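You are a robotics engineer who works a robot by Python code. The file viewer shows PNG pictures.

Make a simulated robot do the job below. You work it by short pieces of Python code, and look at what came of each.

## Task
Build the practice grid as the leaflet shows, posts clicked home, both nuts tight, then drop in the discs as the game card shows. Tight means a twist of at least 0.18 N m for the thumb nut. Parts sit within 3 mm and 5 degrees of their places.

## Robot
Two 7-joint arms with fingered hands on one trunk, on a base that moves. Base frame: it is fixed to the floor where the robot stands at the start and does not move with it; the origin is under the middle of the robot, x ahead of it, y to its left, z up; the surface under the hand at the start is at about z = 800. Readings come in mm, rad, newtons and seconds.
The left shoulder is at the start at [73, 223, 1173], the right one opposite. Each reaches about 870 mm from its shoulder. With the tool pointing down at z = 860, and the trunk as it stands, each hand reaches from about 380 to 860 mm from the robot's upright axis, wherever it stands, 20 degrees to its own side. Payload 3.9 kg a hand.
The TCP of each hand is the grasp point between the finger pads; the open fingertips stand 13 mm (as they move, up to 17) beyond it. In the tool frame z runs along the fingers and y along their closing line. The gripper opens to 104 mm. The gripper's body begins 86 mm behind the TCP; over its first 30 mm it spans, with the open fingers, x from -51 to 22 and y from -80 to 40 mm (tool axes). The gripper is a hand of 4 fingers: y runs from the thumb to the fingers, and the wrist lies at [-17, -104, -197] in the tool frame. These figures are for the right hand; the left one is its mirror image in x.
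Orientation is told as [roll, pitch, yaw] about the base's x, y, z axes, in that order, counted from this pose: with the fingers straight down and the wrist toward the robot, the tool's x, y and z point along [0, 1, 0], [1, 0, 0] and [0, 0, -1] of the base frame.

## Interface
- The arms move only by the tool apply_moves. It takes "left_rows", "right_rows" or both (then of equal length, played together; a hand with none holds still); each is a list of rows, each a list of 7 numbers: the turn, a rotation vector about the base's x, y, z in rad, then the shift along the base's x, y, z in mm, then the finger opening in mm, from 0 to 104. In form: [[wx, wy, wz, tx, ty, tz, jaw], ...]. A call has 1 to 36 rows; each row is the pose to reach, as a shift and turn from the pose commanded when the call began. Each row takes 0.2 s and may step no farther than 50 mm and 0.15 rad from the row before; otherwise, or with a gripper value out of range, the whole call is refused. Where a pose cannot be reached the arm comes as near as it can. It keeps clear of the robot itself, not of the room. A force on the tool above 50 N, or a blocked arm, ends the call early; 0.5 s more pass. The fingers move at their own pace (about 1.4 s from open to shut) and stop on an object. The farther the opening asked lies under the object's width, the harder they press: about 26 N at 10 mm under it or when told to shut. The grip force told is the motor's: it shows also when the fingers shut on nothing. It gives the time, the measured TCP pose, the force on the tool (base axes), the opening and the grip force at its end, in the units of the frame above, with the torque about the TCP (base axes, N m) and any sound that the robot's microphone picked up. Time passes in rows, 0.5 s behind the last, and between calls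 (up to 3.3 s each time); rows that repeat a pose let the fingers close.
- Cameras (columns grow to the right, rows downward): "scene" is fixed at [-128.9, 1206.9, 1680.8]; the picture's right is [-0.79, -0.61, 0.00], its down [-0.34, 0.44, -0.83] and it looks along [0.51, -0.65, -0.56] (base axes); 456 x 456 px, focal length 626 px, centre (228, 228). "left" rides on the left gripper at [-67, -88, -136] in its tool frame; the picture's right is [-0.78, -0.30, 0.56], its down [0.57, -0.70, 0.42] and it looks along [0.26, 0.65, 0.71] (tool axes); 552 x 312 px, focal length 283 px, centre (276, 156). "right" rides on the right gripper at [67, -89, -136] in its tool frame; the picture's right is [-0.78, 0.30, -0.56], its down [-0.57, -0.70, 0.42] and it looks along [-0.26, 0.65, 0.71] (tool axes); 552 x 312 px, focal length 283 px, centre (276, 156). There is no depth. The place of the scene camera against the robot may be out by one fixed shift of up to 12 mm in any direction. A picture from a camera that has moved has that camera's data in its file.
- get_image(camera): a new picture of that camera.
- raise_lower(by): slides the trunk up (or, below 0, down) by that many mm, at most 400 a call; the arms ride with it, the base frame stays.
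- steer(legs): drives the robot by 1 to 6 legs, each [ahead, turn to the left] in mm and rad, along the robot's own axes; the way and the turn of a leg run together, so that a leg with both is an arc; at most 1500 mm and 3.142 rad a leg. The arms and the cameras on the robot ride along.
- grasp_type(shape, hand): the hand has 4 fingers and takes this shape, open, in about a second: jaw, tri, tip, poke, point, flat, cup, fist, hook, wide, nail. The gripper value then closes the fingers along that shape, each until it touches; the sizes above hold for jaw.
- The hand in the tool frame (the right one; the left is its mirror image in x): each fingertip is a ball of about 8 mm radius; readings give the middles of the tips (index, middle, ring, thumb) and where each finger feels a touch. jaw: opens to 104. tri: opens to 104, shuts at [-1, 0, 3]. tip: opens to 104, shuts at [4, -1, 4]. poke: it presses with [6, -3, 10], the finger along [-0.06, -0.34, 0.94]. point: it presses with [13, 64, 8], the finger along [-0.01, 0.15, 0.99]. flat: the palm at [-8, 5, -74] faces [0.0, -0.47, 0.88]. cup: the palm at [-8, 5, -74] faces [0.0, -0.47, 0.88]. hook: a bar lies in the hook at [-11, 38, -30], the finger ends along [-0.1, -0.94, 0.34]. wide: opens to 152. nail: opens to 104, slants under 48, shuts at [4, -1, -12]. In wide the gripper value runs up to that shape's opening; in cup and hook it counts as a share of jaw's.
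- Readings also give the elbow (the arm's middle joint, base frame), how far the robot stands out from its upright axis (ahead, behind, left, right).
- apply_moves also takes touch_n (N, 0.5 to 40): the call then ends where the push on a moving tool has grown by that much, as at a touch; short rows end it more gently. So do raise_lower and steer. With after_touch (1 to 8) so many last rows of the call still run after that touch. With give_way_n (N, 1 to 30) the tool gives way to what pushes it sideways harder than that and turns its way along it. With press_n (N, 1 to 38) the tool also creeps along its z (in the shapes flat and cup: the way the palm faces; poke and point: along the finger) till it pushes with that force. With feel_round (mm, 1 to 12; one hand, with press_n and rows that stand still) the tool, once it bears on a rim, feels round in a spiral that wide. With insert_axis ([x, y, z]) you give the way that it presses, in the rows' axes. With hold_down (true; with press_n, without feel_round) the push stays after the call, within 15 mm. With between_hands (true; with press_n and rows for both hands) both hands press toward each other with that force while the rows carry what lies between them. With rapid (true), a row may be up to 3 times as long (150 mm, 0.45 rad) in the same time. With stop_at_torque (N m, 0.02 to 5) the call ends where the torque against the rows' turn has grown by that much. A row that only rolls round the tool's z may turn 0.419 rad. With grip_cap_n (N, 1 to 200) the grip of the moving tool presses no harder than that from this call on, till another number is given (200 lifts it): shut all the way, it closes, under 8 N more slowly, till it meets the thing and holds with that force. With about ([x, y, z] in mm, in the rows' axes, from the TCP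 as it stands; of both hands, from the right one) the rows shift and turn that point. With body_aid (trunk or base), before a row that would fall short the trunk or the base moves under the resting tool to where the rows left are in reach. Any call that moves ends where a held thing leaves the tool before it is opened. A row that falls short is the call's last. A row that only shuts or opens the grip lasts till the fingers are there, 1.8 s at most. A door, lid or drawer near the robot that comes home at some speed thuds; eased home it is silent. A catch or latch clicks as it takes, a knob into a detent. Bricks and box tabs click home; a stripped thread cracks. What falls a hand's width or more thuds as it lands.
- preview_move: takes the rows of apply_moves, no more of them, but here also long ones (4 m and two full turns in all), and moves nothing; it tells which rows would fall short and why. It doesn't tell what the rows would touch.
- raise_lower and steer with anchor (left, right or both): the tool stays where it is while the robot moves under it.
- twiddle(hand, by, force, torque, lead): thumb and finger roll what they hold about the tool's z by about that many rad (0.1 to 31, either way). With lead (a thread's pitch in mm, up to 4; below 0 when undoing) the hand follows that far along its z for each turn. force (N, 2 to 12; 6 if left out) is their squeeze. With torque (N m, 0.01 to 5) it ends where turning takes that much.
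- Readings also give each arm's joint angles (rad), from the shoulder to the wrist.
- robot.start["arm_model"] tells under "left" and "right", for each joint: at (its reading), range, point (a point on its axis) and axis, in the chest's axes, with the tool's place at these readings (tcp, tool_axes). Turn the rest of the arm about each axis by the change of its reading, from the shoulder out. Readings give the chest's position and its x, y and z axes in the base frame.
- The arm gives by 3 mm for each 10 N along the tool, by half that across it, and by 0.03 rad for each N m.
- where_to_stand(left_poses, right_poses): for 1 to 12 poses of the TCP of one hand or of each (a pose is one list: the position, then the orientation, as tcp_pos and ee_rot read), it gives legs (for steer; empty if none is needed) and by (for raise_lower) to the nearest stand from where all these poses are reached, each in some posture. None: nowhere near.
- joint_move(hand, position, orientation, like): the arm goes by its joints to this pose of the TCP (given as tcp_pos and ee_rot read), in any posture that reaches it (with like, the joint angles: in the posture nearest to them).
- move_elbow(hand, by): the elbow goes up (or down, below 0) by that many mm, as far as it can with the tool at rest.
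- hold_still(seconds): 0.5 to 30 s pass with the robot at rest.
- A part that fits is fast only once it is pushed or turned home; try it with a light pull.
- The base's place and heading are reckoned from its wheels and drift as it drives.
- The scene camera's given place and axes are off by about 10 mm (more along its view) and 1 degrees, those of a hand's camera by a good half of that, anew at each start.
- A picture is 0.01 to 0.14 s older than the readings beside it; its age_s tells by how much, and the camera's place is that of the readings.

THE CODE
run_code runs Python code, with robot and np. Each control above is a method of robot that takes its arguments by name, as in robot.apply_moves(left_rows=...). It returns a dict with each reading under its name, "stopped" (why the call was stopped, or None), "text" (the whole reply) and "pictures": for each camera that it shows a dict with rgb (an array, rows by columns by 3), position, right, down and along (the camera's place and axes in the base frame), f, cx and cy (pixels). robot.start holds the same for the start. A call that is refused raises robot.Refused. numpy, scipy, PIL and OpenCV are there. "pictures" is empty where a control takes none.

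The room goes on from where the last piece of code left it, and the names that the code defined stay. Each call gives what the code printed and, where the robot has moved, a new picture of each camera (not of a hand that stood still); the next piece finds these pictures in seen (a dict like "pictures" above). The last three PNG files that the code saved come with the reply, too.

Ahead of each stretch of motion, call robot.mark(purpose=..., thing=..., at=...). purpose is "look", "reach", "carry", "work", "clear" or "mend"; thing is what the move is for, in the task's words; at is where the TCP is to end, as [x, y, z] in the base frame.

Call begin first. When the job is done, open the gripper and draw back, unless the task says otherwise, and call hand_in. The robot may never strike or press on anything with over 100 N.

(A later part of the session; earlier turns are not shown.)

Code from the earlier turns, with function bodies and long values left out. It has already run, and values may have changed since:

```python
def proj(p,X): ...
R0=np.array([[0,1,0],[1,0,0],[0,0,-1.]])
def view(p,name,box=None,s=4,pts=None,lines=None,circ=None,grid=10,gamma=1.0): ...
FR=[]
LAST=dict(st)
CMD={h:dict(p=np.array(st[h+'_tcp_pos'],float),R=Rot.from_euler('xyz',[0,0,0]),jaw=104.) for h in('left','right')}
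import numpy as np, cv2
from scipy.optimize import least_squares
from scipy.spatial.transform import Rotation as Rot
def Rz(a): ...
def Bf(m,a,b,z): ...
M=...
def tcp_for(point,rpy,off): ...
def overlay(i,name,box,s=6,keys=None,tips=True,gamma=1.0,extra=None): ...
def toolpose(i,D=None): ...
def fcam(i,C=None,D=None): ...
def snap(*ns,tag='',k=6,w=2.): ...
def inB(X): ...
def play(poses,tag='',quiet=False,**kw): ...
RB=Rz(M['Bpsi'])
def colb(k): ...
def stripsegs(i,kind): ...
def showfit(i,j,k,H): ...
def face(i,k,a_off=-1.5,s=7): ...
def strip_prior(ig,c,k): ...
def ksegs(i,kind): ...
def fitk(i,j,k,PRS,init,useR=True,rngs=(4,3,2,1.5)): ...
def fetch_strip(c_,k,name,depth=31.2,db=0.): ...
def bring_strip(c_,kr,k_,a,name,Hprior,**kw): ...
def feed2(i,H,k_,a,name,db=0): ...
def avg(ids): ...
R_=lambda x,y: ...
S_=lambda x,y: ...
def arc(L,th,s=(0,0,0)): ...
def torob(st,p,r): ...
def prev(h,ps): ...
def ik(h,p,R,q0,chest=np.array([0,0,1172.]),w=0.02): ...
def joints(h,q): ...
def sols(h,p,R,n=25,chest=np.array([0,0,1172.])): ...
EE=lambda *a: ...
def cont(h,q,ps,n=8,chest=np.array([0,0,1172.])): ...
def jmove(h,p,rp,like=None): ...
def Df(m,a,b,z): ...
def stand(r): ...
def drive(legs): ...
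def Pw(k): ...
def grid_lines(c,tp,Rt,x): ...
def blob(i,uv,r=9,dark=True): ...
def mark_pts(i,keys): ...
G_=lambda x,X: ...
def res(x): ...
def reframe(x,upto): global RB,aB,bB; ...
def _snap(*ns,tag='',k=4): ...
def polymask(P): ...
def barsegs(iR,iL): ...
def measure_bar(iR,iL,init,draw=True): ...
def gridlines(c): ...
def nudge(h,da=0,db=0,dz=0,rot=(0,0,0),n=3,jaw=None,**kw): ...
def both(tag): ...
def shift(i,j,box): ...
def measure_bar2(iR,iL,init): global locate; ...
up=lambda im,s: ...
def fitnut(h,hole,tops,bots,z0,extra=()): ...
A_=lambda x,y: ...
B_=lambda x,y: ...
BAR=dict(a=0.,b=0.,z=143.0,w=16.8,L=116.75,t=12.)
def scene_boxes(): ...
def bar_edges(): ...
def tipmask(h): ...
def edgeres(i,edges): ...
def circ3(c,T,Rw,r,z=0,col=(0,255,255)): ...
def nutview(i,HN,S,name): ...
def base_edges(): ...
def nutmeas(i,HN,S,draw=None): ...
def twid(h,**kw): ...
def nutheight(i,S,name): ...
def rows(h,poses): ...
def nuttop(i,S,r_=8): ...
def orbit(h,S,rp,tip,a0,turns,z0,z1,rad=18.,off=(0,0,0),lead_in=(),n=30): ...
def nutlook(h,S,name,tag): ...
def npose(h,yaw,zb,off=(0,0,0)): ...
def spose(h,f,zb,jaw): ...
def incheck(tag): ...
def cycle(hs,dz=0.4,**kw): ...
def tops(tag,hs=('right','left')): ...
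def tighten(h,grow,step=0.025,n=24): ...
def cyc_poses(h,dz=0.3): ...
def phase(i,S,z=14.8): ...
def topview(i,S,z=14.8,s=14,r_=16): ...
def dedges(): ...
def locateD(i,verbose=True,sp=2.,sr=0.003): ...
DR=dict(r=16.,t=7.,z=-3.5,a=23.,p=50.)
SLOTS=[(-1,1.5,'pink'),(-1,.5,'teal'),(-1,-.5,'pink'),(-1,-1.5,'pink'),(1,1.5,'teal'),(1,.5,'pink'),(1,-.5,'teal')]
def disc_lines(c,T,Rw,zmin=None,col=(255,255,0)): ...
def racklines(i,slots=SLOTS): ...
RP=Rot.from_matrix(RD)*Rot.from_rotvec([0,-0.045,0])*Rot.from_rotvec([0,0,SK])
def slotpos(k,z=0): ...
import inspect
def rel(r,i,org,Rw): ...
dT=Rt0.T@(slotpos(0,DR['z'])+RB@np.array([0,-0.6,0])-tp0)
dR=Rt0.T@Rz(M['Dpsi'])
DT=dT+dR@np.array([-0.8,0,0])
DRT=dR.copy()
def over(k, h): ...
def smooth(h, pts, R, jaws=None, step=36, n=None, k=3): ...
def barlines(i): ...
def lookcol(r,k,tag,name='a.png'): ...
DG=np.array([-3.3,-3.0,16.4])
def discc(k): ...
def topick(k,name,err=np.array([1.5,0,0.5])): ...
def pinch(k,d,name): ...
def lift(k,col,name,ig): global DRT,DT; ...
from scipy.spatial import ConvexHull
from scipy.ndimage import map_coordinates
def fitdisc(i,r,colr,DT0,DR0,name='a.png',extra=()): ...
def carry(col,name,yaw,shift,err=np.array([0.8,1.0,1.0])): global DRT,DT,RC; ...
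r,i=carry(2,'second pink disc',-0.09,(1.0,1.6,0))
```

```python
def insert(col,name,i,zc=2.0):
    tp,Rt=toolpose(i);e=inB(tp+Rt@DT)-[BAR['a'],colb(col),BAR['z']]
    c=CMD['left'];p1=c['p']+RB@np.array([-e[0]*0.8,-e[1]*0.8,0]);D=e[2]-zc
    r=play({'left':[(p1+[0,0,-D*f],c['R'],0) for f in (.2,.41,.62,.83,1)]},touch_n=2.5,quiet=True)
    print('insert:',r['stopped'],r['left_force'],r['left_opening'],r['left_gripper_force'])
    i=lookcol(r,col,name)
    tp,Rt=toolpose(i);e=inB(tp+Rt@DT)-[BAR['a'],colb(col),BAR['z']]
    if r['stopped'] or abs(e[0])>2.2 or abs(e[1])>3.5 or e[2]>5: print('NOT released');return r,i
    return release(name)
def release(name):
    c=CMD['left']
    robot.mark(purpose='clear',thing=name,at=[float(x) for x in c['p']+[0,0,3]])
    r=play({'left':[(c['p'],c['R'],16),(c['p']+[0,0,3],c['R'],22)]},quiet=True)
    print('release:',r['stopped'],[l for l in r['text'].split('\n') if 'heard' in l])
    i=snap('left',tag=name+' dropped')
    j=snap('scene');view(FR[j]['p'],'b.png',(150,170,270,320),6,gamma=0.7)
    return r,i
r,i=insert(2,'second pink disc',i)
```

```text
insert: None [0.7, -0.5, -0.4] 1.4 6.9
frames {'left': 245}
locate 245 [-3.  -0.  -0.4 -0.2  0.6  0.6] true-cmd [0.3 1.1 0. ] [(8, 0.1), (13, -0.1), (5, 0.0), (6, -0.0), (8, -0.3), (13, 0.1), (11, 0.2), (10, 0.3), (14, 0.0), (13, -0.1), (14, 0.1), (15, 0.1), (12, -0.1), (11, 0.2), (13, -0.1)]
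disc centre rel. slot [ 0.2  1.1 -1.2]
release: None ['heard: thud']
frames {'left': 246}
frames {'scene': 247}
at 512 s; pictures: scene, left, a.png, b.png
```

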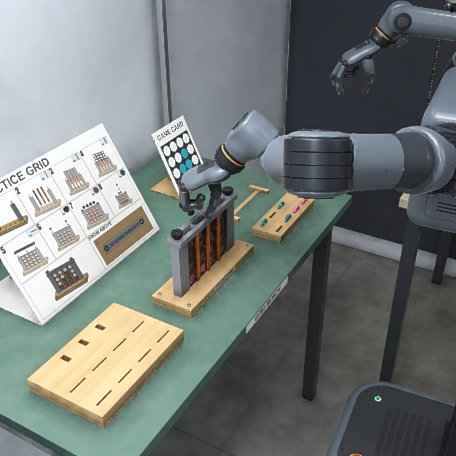

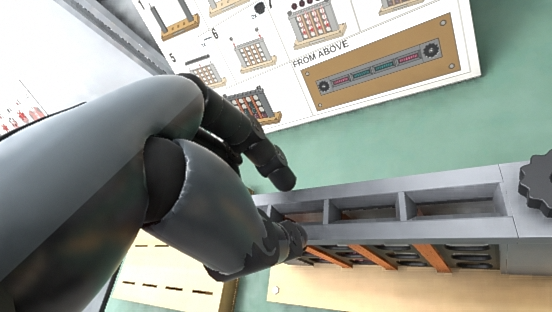

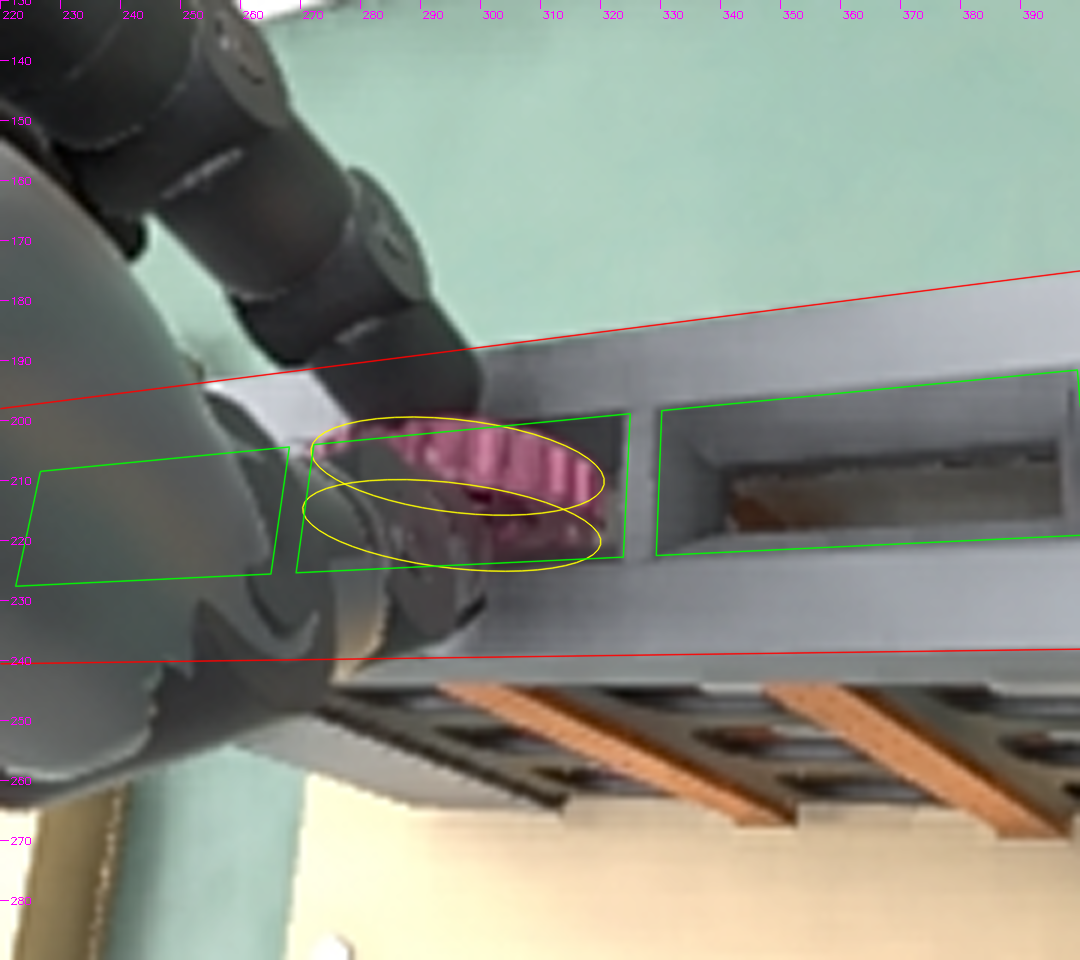

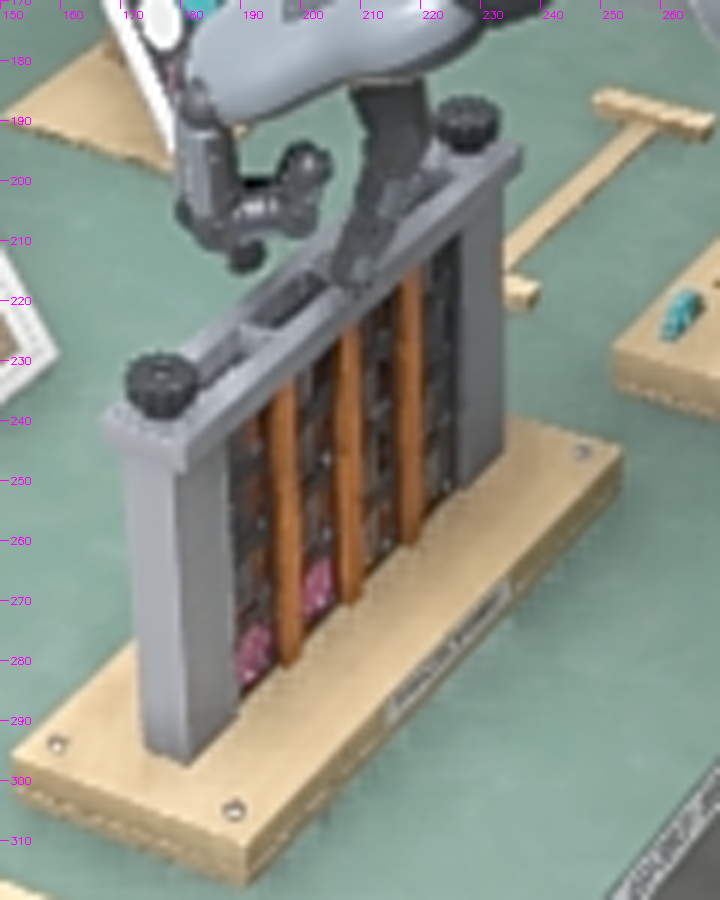

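```python
def topick(k,name,err=np.array([1.2,0.3,1.0])):
    pg=tcp_for(discc(k),RP,DG)-err
    robot.mark(purpose='reach',thing=name,at=[float(x) for x in pg])
    c=CMD['left']['p'];bc=inB(c)[1];Rc=CMD['left']['R']
    up=np.array([c[0],c[1],1022. if bc>-50 else 1026.])+RB@np.array([0,-8 if bc>-50 else 0,0])
    pts=[up,np.array([over(4,0)[0]-5,180,1022.]),pg+[2,25,120],pg+[0,0,45],pg+[0,0,8]]
    ps=smooth('left',pts,RP,jaws=[22]*5,step=44);n=len(ps);dv=(RP*Rc.inv()).as_rotvec()
    ps=[(p,Rot.from_rotvec(dv*np.clip(q/(n-4),0,1))*Rc,j) for q,(p,_,j) in enumerate(ps)]
    B=np.array([inB(c)]+[inB(p) for p,_,_ in ps])-[0,0,BAR['z']+4]
    Bi=np.concatenate([a+np.linspace(0,1,10)[:,None]*(b-a) for a,b in zip(B[:-1],B[1:])])
    dn=np.hypot(np.maximum(0,np.abs(Bi[:,1]-4+103)-13),np.maximum(0,Bi[:,2]-15))-14
    print('rows',n,'least clearance to nut',round(dn.min(),1));assert dn.min()>7
    r=play({'left':ps},quiet=True);print(r['stopped'],r['left_force'])
    i=snap('left',tag=name);locateD(i)
    tp,Rt=toolpose(i);d=(discc(k)-(tp+Rt@DG))@RB
    print('to go',np.round(d,1));rel(r,i,slotpos(k,0),Rz(M['Dpsi']))
    overlay(i,'a.png',(200,100,420,300),4,extra=racklines(i,[SLOTS[k]]))
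    return i,d
i,d=topick(2,'third pink disc')
```

```text
rows 14 least clearance to nut 21.2
None [0.3, -0.3, 0.4]
frames {'left': 248}
locateD 248 [-0.   0.3  0.7  1.4  0.4 -0.1] [(18, 0.1), (14, -0.0), (40, -0.0), (5, -0.0)]
to go [-0.7  1.  -7.1]
tips [[21.4, 1.9, 18.3], [-16.9, -3.6, 17.9]] touch []
at 515 s; pictures: scene, left, a.png
```

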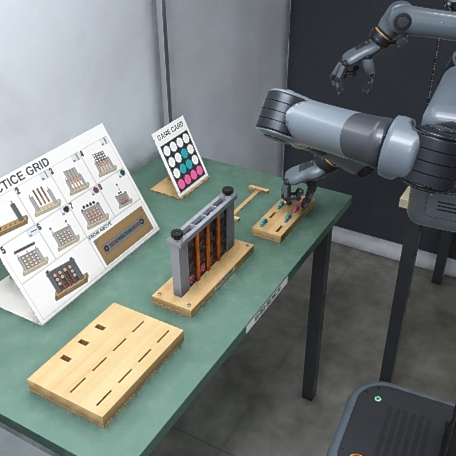

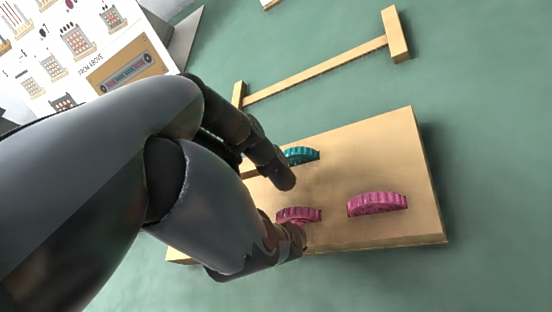

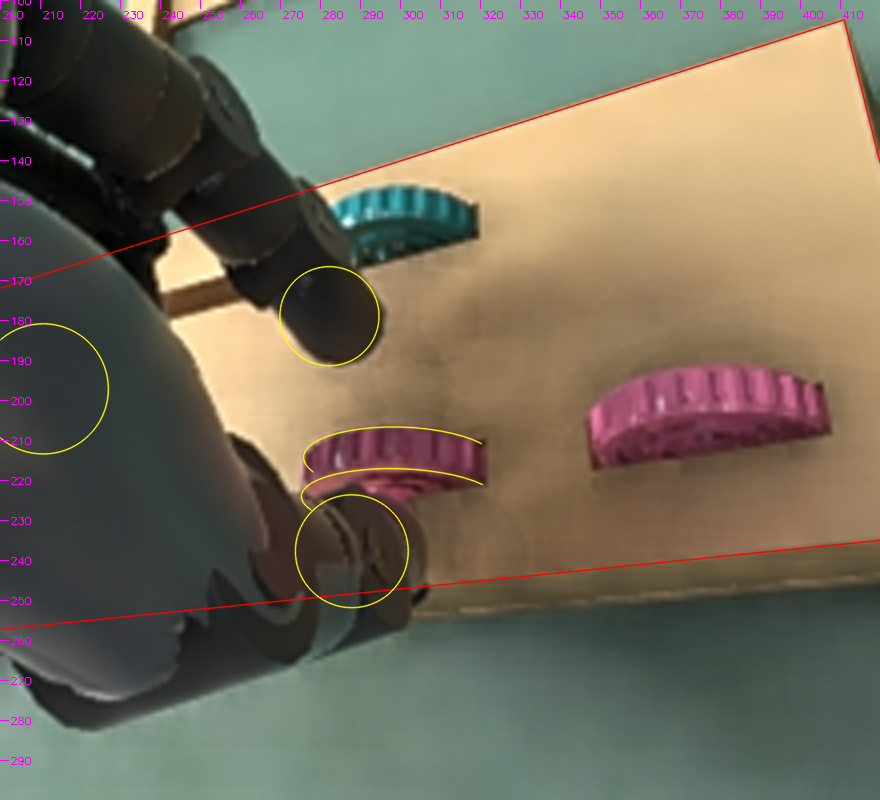

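```python
DG=np.array([-3.6,-1.6,16.6])
def pinch(k,i,name):
    tp,Rt=toolpose(i);d=(discc(k)-(tp+Rt@DG))@RB+np.array([0.6,0,0.6])
    c=CMD['left'];p1=c['p']+RB@d
    r=play({'left':[(p1-RB@d*np.array([f*f,f*f,f]),RP,j) for f,j in ((.55,22),(.2,20),(0,18))]},quiet=True,touch_n=2)
    print('descent:',r['stopped'],r['left_force'],r.get('left_touch'))
    i=snap('left',tag=name);locateD(i)
    tp,Rt=toolpose(i);d2=(discc(k)-(tp+Rt@DG))@RB;print('residual',np.round(d2,1))
    p2=CMD['left']['p'].copy()
    if r['stopped'] or any(t is not None for t in r.get('left_touch',[])): p2[2]+=1.2
    elif d2[2]<-1.2: p2[2]+=d2[2]*0.6
    if abs(d2[0])>1.5: p2+=RB@np.array([d2[0]*0.7,0,0])
    ps=[(p2,RP,0)] if np.allclose(p2,CMD['left']['p'],atol=1e-6,rtol=0) else [(p2,RP,14),(p2,RP,0)]
    r=play({'left':ps},quiet=True,grip_cap_n=7)
    print('close:',r['stopped'],r['left_force'],r['left_opening'],r['left_gripper_force'],r.get('left_touch'))
    i=snap('left',tag=name);locateD(i);rel(r,i,slotpos(k,0),Rz(M['Dpsi']))
    tp,Rt=toolpose(i);print('disc in tool',np.round(Rt.T@(discc(k)-tp),1))
    overlay(i,'c.png',(230,150,360,260),6,extra=racklines(i,[SLOTS[k]]),tips=False)
    t=r.get('left_touch',[None]*4)
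    ok=(not r['stopped']) and t[0] is not None and t[3] is not None and t[0][2]<7 and t[3][2]<7 and abs(t[0][1]-t[3][1])<9
    return r,i,ok
r,i,ok=pinch(2,i,'third pink disc');print(ok)
if ok:
    r,i=lift(2,3,'third pink disc',i)
    T1,R1=fitdisc(i,r,'pink',DT,DRT,'b.png')
```

```text
descent: None [-0.4, 0.1, -0.2] None
frames {'left': 249}
locateD 249 [-0.6 -0.1  0.9  1.8  0.4 -0.2] [(18, 0.1), (15, 0.1), (40, -0.0), (5, 0.0)]
residual [ 0.1 -0.1 -0.3]
close: None [0.8, 0.2, 0.9] 3.2 7.4 [[-5.6, 1.6, 4.0], None, None, [-1.6, -4.4, 2.1]]
frames {'left': 250}
locateD 250 [-0.8 -0.4  0.6  1.9  0.5 -0.1] [(18, -0.0), (13, -0.0), (40, -0.0), (5, 0.0)]
tips [[8.6, -0.5, 11.2], [-9.9, -0.8, 11.6]] touch [[3.4, -1.0, 10.8], [-3.8, 0.3, 12.4]]
disc in tool [-3.6 -1.9 17. ]
True
lift: None [0.3, 0.4, 0.6] 1.8 7.4 [-6.3, 6.1, 4.1] [0.8, -9.2, 2.1] [[-4.9, 0.9, 4.9], None, None, [-2.4, -4.7, 2.9]]
frames {'left': 251}
locateD 251 [-0.2  0.1  0.2 -0.2  0.6 -0.4] [(19, 0.1), (15, 0.0), (40, -0.0)]
tips [[7.8, 0.7, 13.3], [-9.1, 1.3, 14.5]] touch [[2.5, -0.0, 12.3], [-3.7, 0.1, 14.0]]
disc fit: shift [0.1 1.5 0.1] tilt,yaw vs grid with RP (deg) [ -1.  -12.1] 28 rms 0.5
at 519 s; pictures: scene, left, c.png, a.png, b.png
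```

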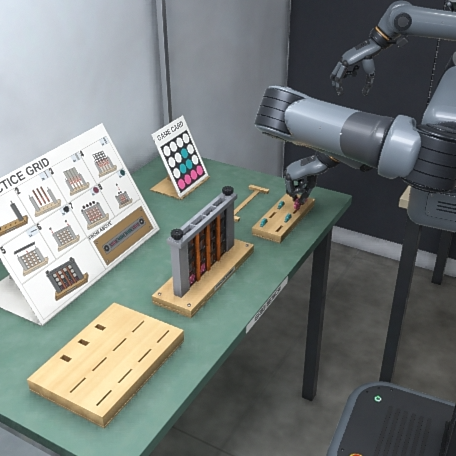

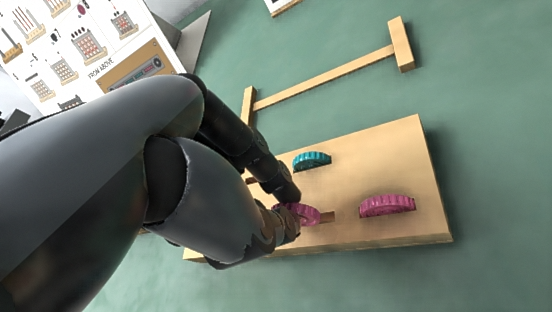

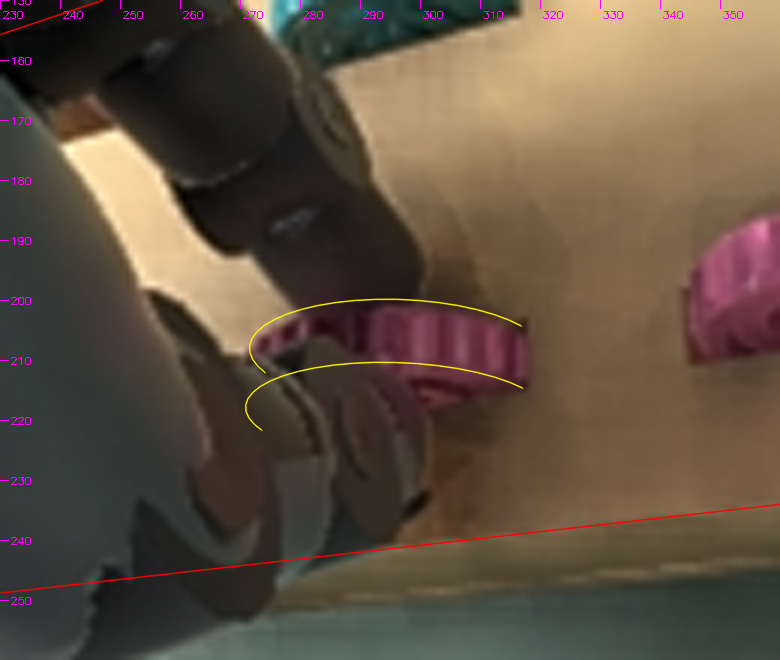

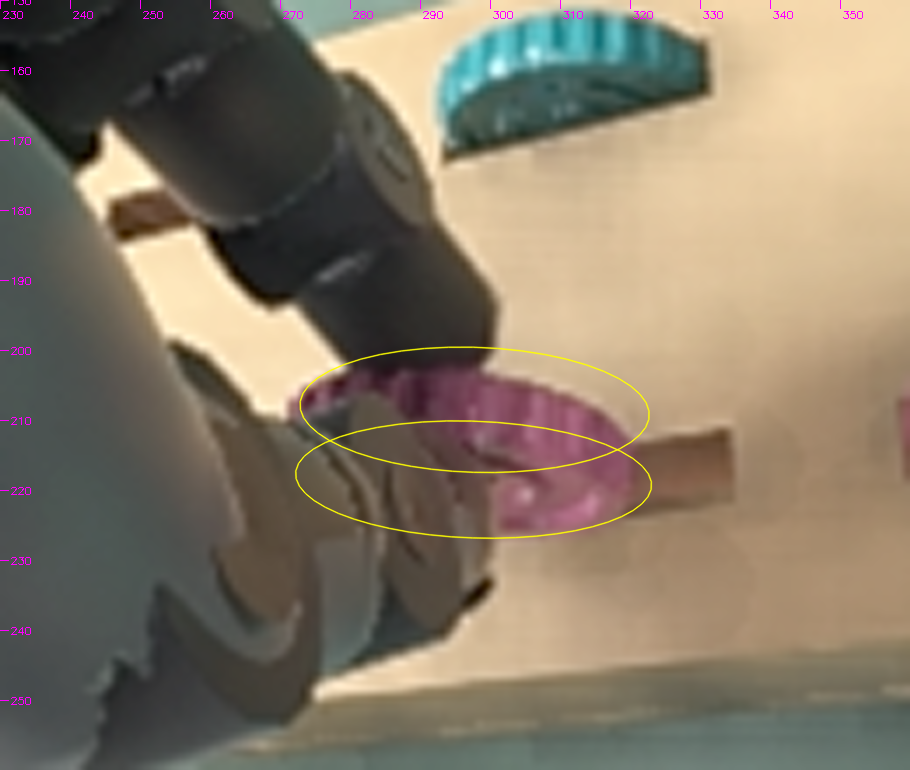

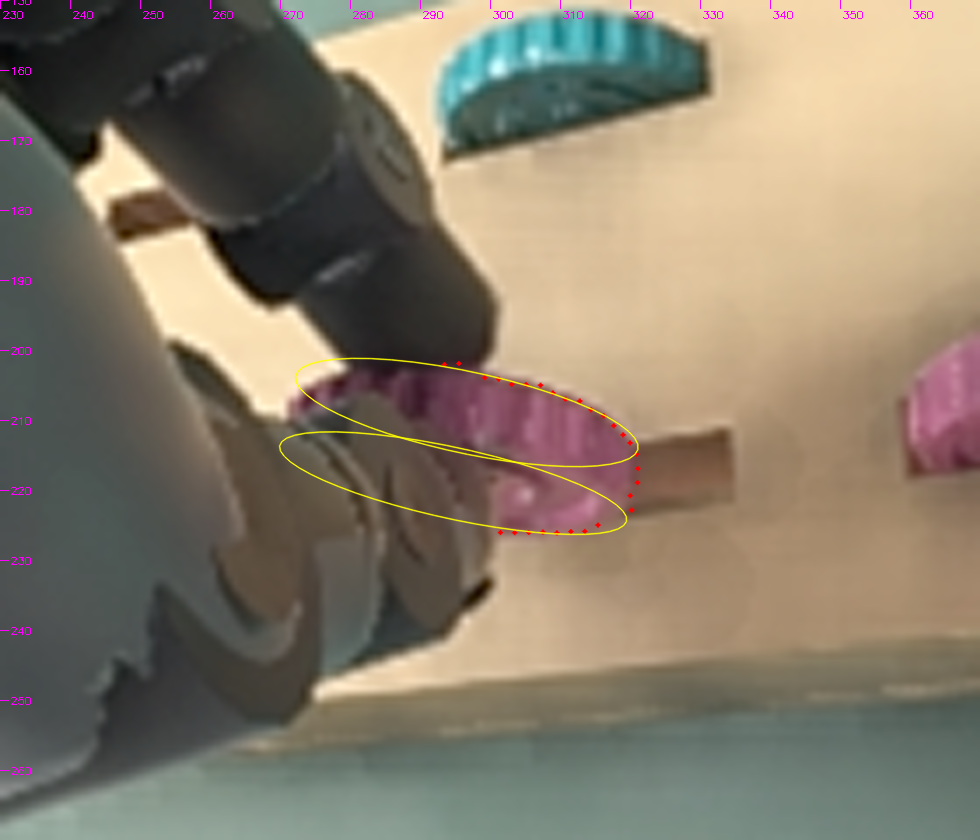

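```python
src=inspect.getsource(fitdisc)
src=src.replace("if np.linalg.norm(d-[-3,-3])<21 or (d[0]<14 and d[1]>-12): continue",
"""o=p+4*n;br=map_coordinates(s,[[o[1]-.5],[o[0]-.5]],order=1)[0]
            if n[1]<-0.3:
                if br<260: continue
            elif d[0]<17: continue""")
src=src.replace("return T,R","return T,R,x")
exec(src)
T1,R1,x=fitdisc(i,r,'pink',DT,DRT,'b.png')
_=fitdisc(236,FR[236]['r'],'pink',dT,dR,'a.png')
```

```text
disc fit: shift [ 0.3  2.7 -2.5] tilt,yaw vs grid with RP (deg) [-3.6 -6.4] 30 rms 0.46
disc fit: shift [-1.   1.2 -1.5] tilt,yaw vs grid with RP (deg) [0.3 0. ] 34 rms 0.53
at 519 s; pictures: b.png, a.png
```

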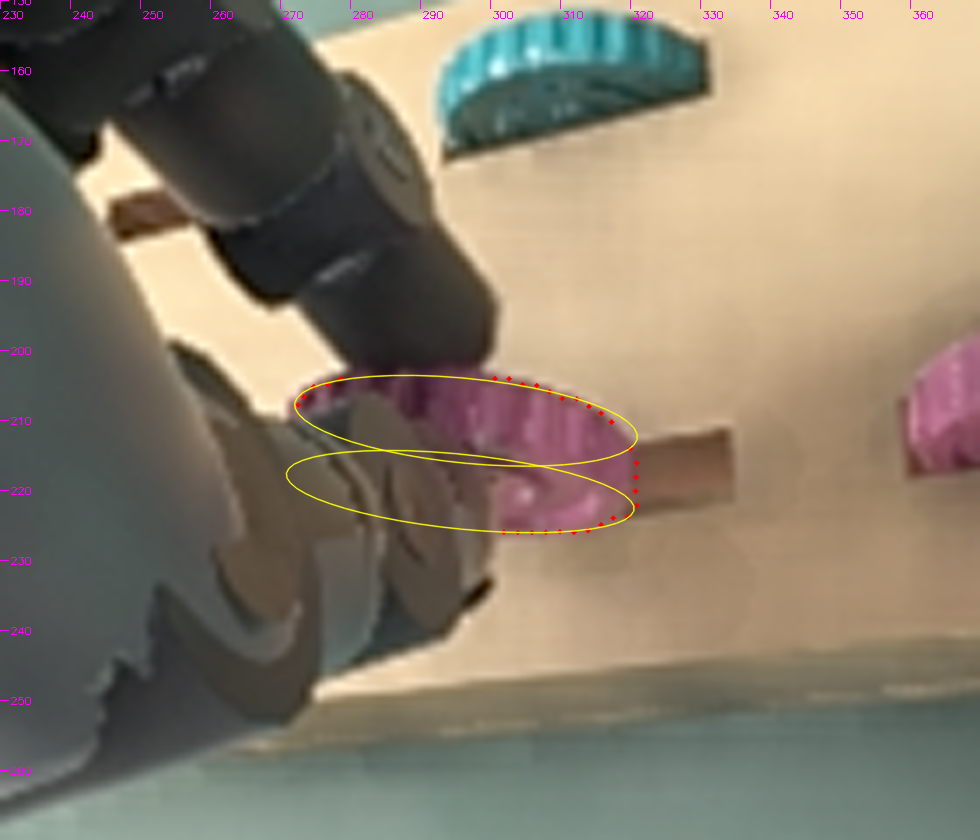

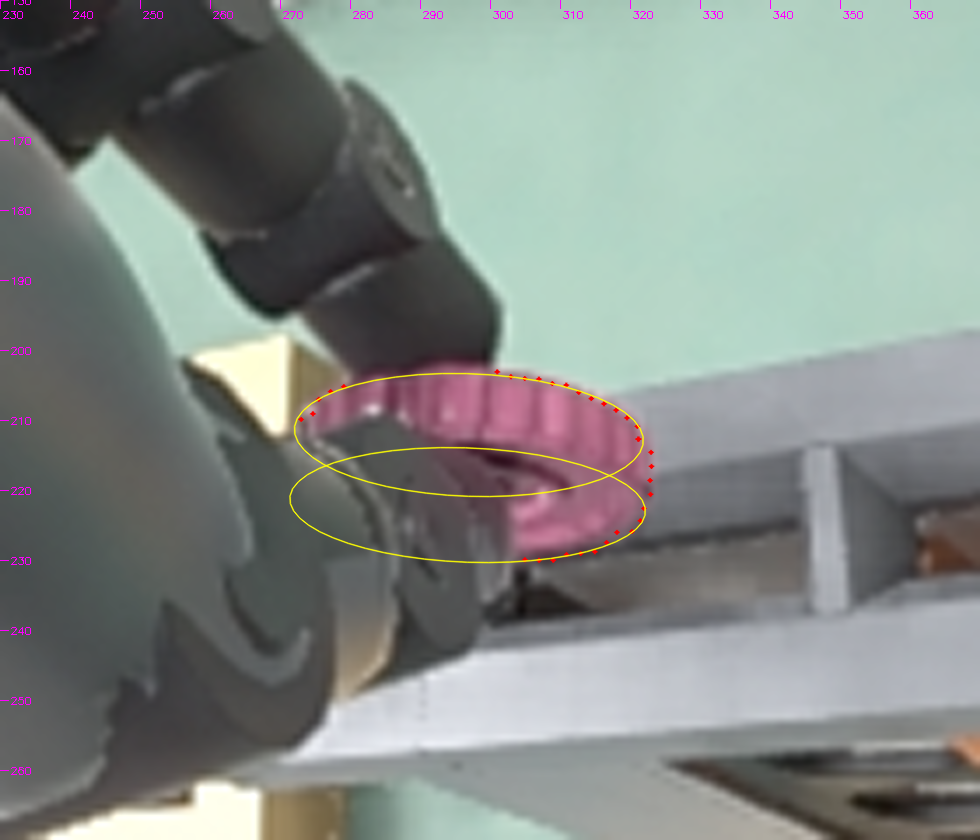

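```python
r,i=carry(3,'third pink disc',-0.12,(0.1,1.7,-0.6))
```

```text
rows 14 least clearance to nut 21.2
carry: None [0.0, -0.4, 0.4] 3.5 7.2 [[-4.8, 1.2, 3.7], None, None, [-2.7, -4.5, 3.7]]
frames {'left': 252}
locate 252 [-2.7  0.2  3.   0.1  0.9 -1.3] true-cmd [ 0.7  0.8 -1.9] [(5, -0.0), (17, 0.1), (5, 0.1), (18, 0.1), (4, 0.5), (7, -0.8), (12, 0.2), (10, 0.1), (9, 0.2), (11, 0.1), (11, 0.1), (6, 0.1), (8, 0.2), (16, -0.2), (14, 0.1), (20, 0.0), (13, -0.0)]
disc centre rel. slot [-0.2 -0.3 21.1]
at 522 s; pictures: scene, left, a.png
```

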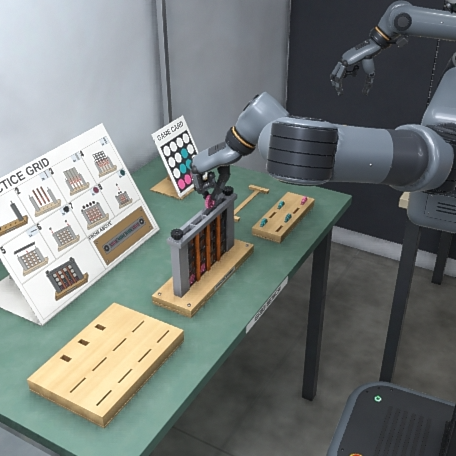

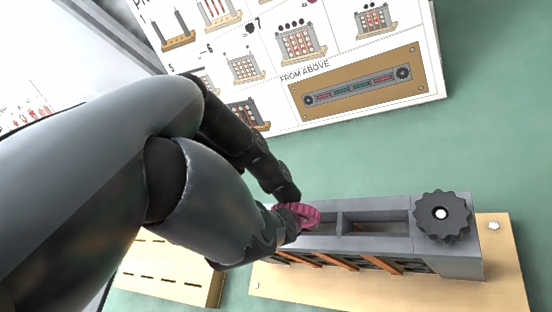

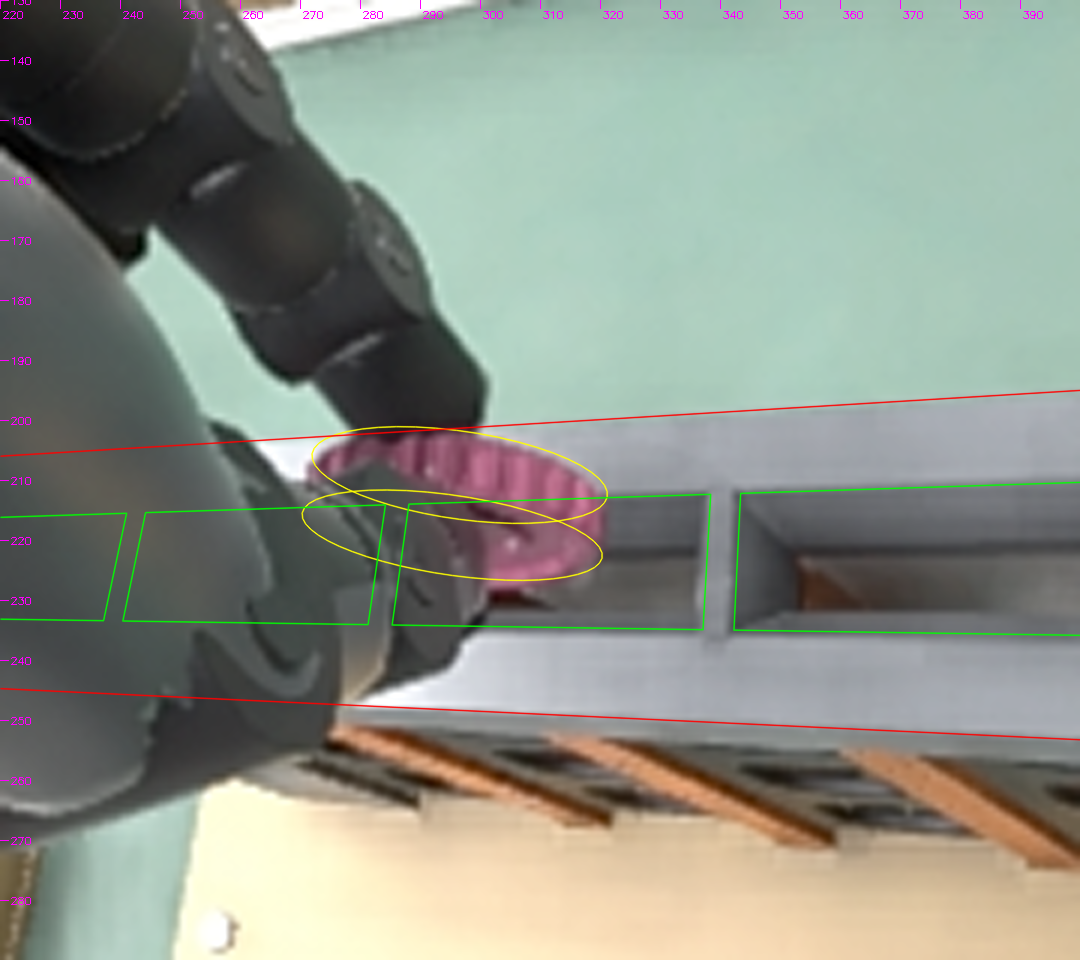

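```python
DT=DT+DRT@np.array([-0.7,0,0])
r,i=insert(3,'third pink disc',i,zc=1.5)
```

```text
insert: None [0.5, -1.0, 0.5] 3.4 7.8
frames {'left': 253}
locate 253 [-2.1  0.2  3.8  0.1  0.6 -0.1] true-cmd [-0.2  0.4 -0.2] [(5, 0.0), (18, 0.2), (4, 0.1), (14, 0.1), (6, 0.9), (9, -0.5), (13, 0.1), (12, -0.0), (11, 0.1), (14, 0.0), (14, -0.0), (3, 0.1), (5, 0.2), (12, -0.2), (11, 0.1), (22, 0.0), (21, -0.0)]
disc centre rel. slot [-1.1 -0.3  3.1]
release: None ['heard: thud']
frames {'left': 254}
frames {'scene': 255}
at 525 s; pictures: scene, left, a.png, b.png
```

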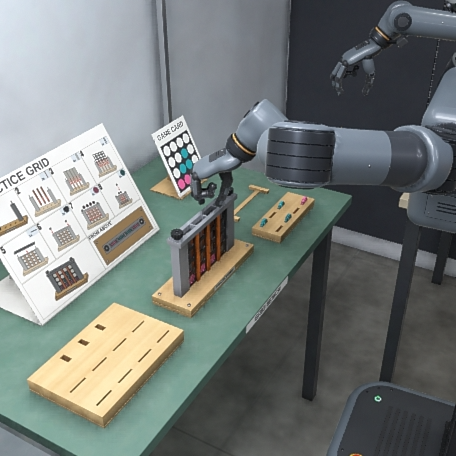

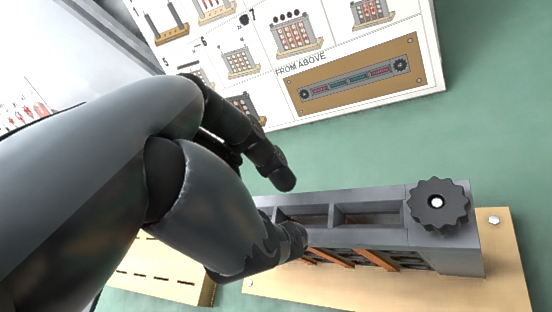

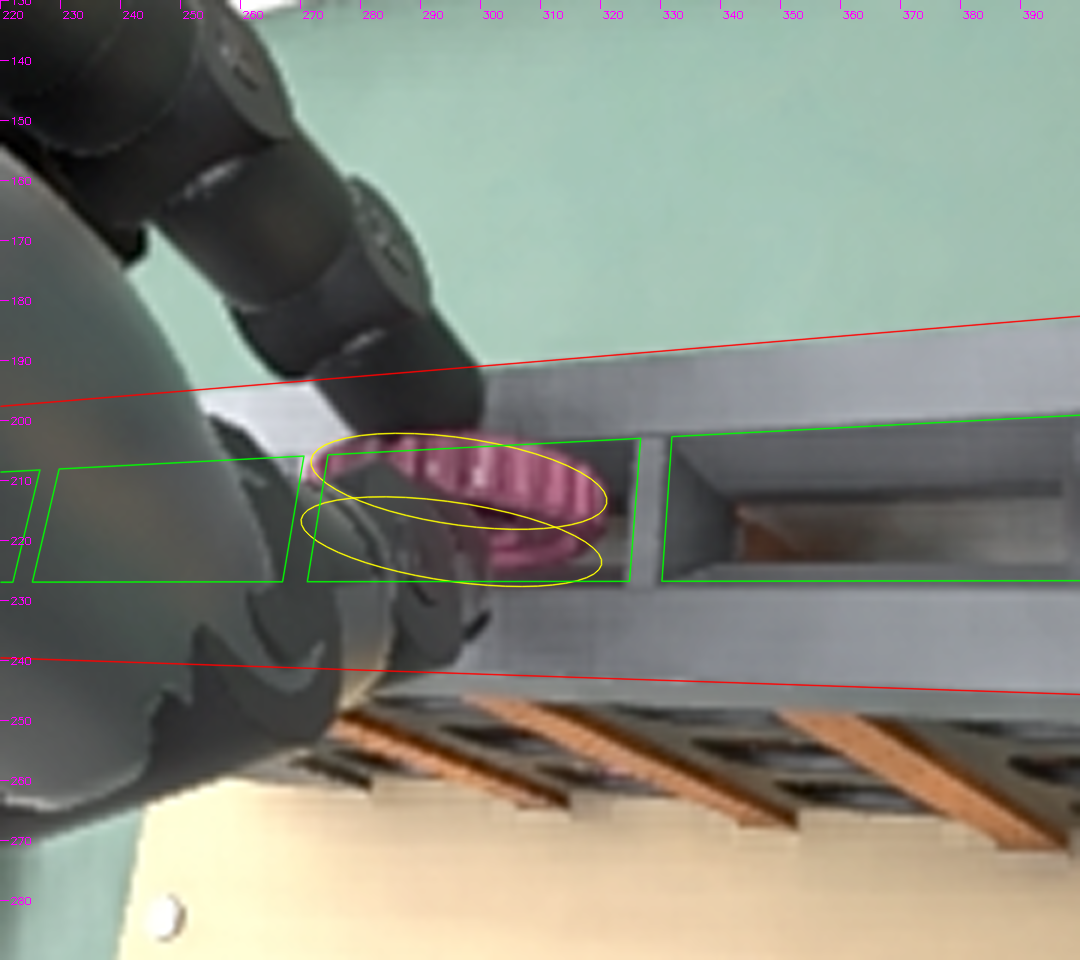

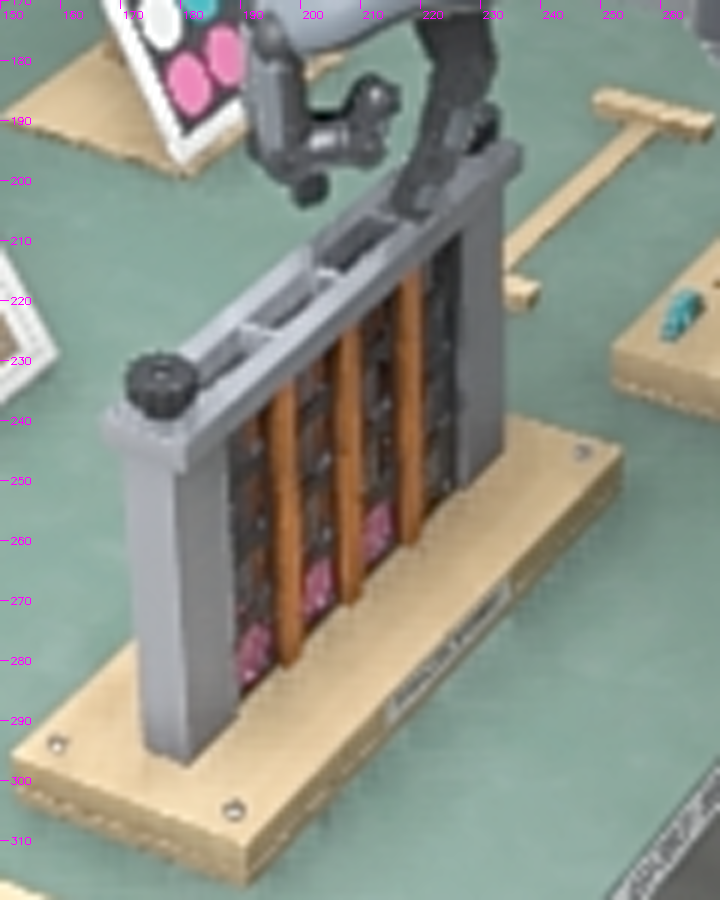

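```python
i,d=topick(3,'fourth pink disc')
```

```text
rows 14 least clearance to nut 22.5
None [-0.1, 0.8, 0.2]
frames {'left': 256}
locateD 256 [-2.4 -0.5  1.2 -0.1  1.8 -2.3] [(8, -0.1), (13, 0.0), (40, -0.1), (15, -0.1)]
to go [ 1.5 -2.  -3.8]
tips [[17.2, 5.3, 15.0], [-19.7, -2.1, 13.4]] touch []
at 528 s; pictures: scene, left, a.png
```

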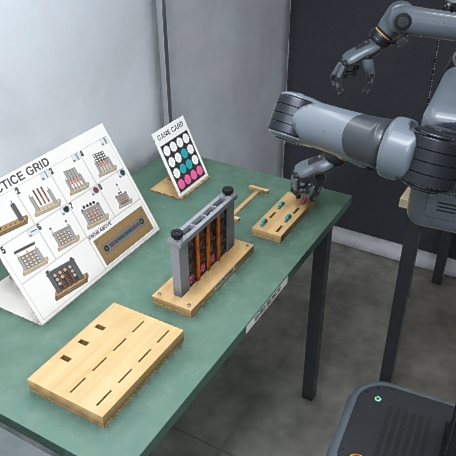

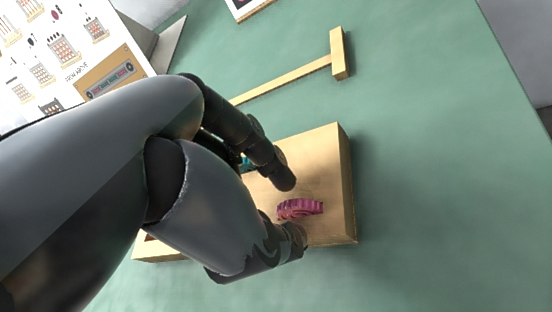

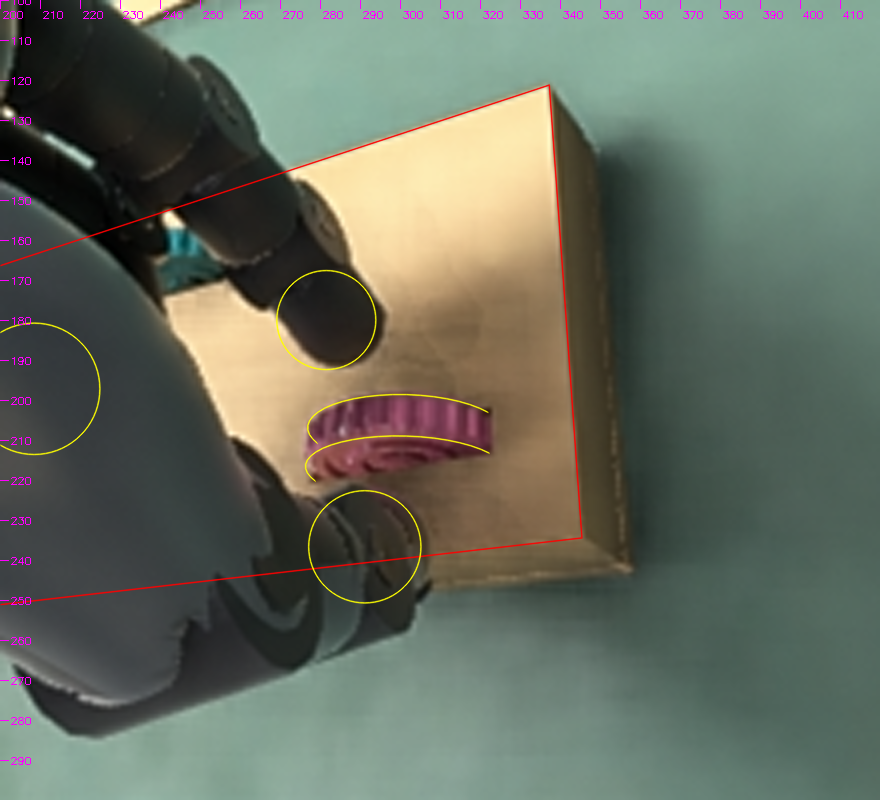

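```python
print(LAST['left_tcp_pos'],CMD['left']['p'])
r,i,ok=pinch(3,i,'fourth pink disc');print(ok)
if ok:
    r,i=lift(3,4,'fourth pink disc',i)
    T1,R1,x=fitdisc(i,r,'pink',DT,DRT,'b.png')
```

```text
[584.1, -58.8, 840.8] [584.51 -58.37 843.21]
descent: None [-0.5, -0.8, 0.4] None
frames {'left': 257}
locateD 257 [-1.3 -1.   0.1  1.1  1.8 -0.1] [(7, -0.0), (16, -0.0), (40, 0.0), (18, 0.4)]
residual [-2.4  0.5 -3.8]
close: None [0.5, 0.6, 0.2] 0.6 7.0 [[-5.2, 1.5, 3.9], None, None, [-2.2, -3.6, 2.8]]
frames {'left': 258}
locateD 258 [ 0.7 -0.2  0.2  0.7  1.3  0.6] [(7, 0.0), (16, -0.0), (40, 0.0), (17, -0.1)]
tips [[8.5, -1.3, 13.7], [-9.3, 0.2, 13.2]] touch [[3.1, -1.8, 13.3], [-2.8, -1.0, 14.1]]
disc in tool [-2.6 -1.5 19.4]
True
lift: None [0.1, 1.1, -0.6] 1.0 7.1 [-6.9, 6.7, 3.7] [1.5, -9.1, 3.5] [[-4.6, 2.4, 3.5], None, None, [-1.9, -3.1, 3.0]]
frames {'left': 259}
locateD 259 [-1.9 -0.7  1.1  1.3  2.5 -1. ] [(9, -0.1), (17, 0.1), (40, -0.1), (13, 0.1)]
tips [[8.5, -0.7, 16.1], [-9.3, 0.8, 15.6]] touch [[3.7, -0.3, 16.1], [-2.4, 0.1, 16.4]]
disc fit: shift [ 0.5  3.2 -1.3] tilt,yaw vs grid with RP (deg) [-1.8 -6.6] 29 rms 0.47
at 533 s; pictures: scene, left, c.png, a.png, b.png
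```

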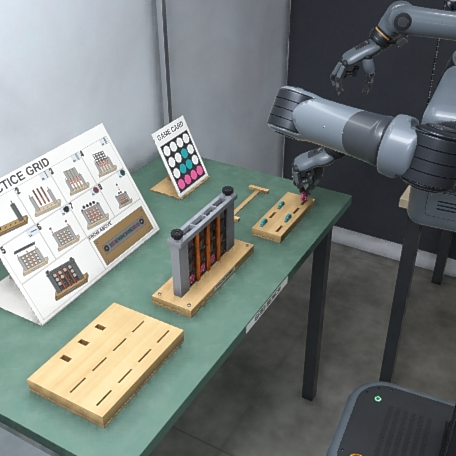

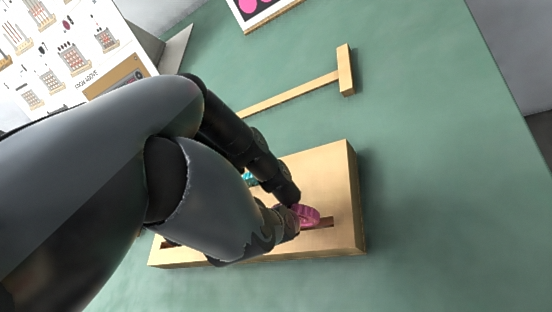

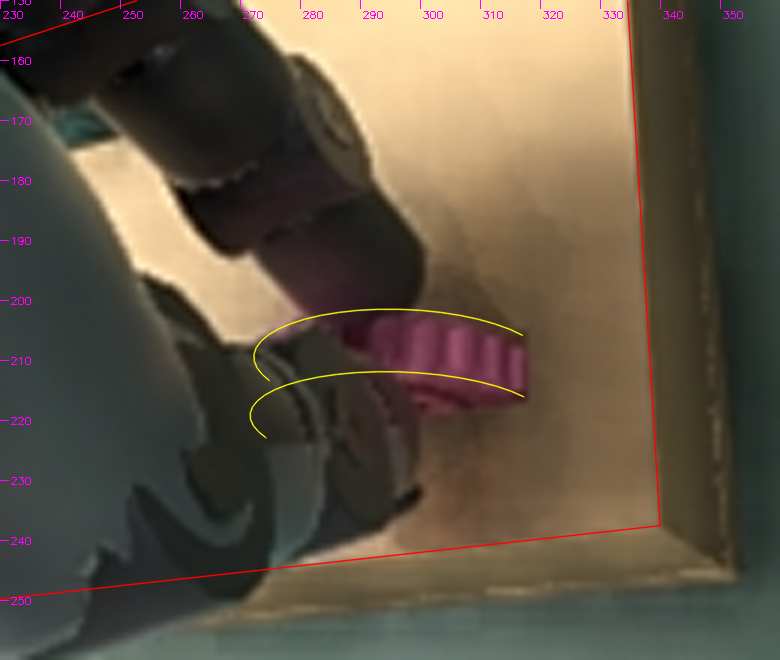

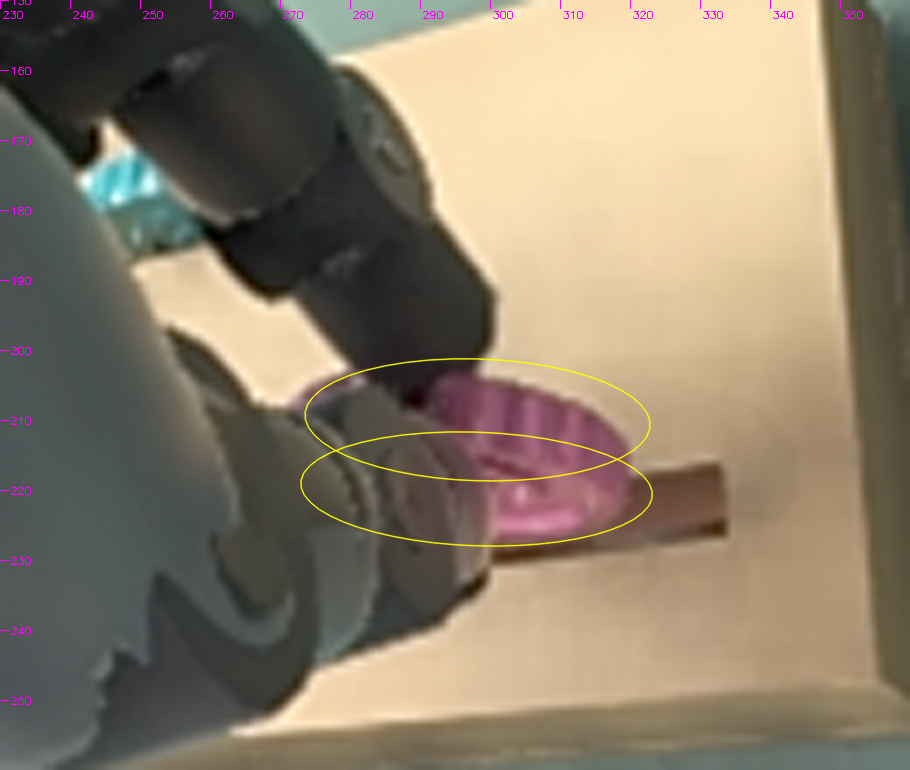

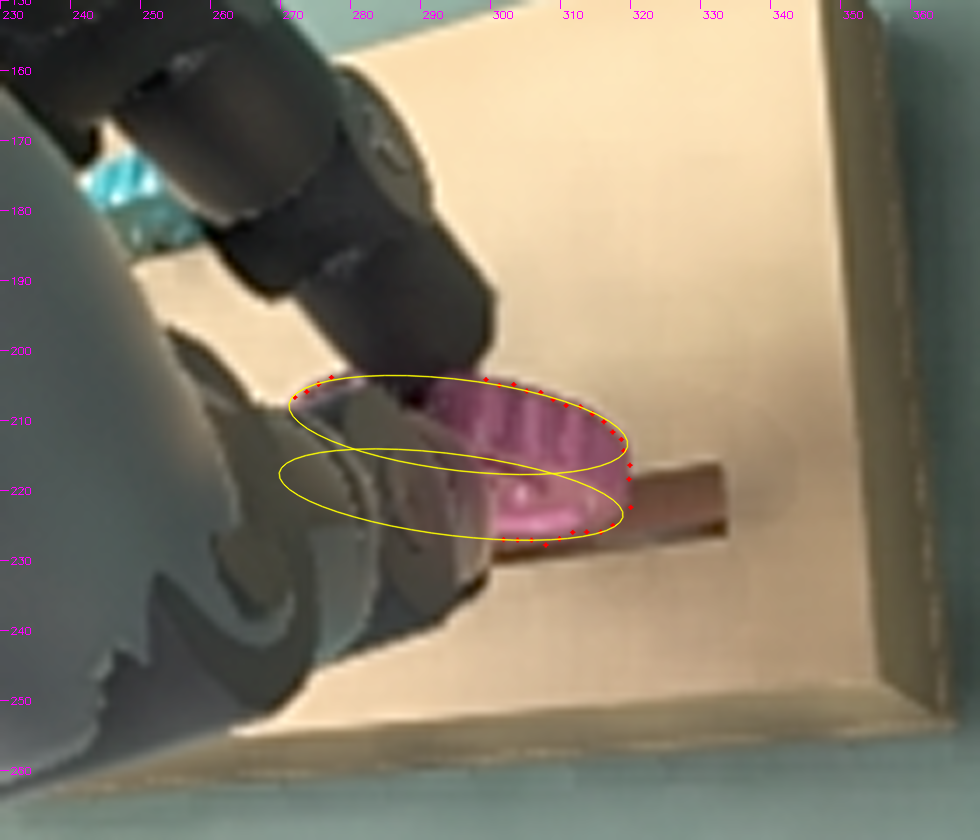

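```python
i2=snap('left',tag='creep check')
T2,R2,x2=fitdisc(i2,r,'pink',DT,DRT,'b.png')
A=FR[259]['p']['rgb'][185:240,262:330];B=FR[i2]['p']['rgb'][185:240,262:330];C=FR[243]['p']['rgb'][185:240,262:330];D=FR[251]['p']['rgb'][185:240,262:330]
im=np.concatenate([np.concatenate([A,B],1),np.concatenate([C,D],1)],0)
view(im,'a.png',None,8,gamma=0.6,grid=0)
print(FR[259]['r']['t'],[k for k in FR[i2]['p']])
```

```text
frames {'left': 260}
disc fit: shift [ 0.6  3.4 -1.5] tilt,yaw vs grid with RP (deg) [-1.8 -6.3] 27 rms 0.44
532.6 ['position', 'right', 'down', 'along', 'f', 'cx', 'cy', 'age_s', 'rgb']
at 533 s; pictures: b.png, a.png
```

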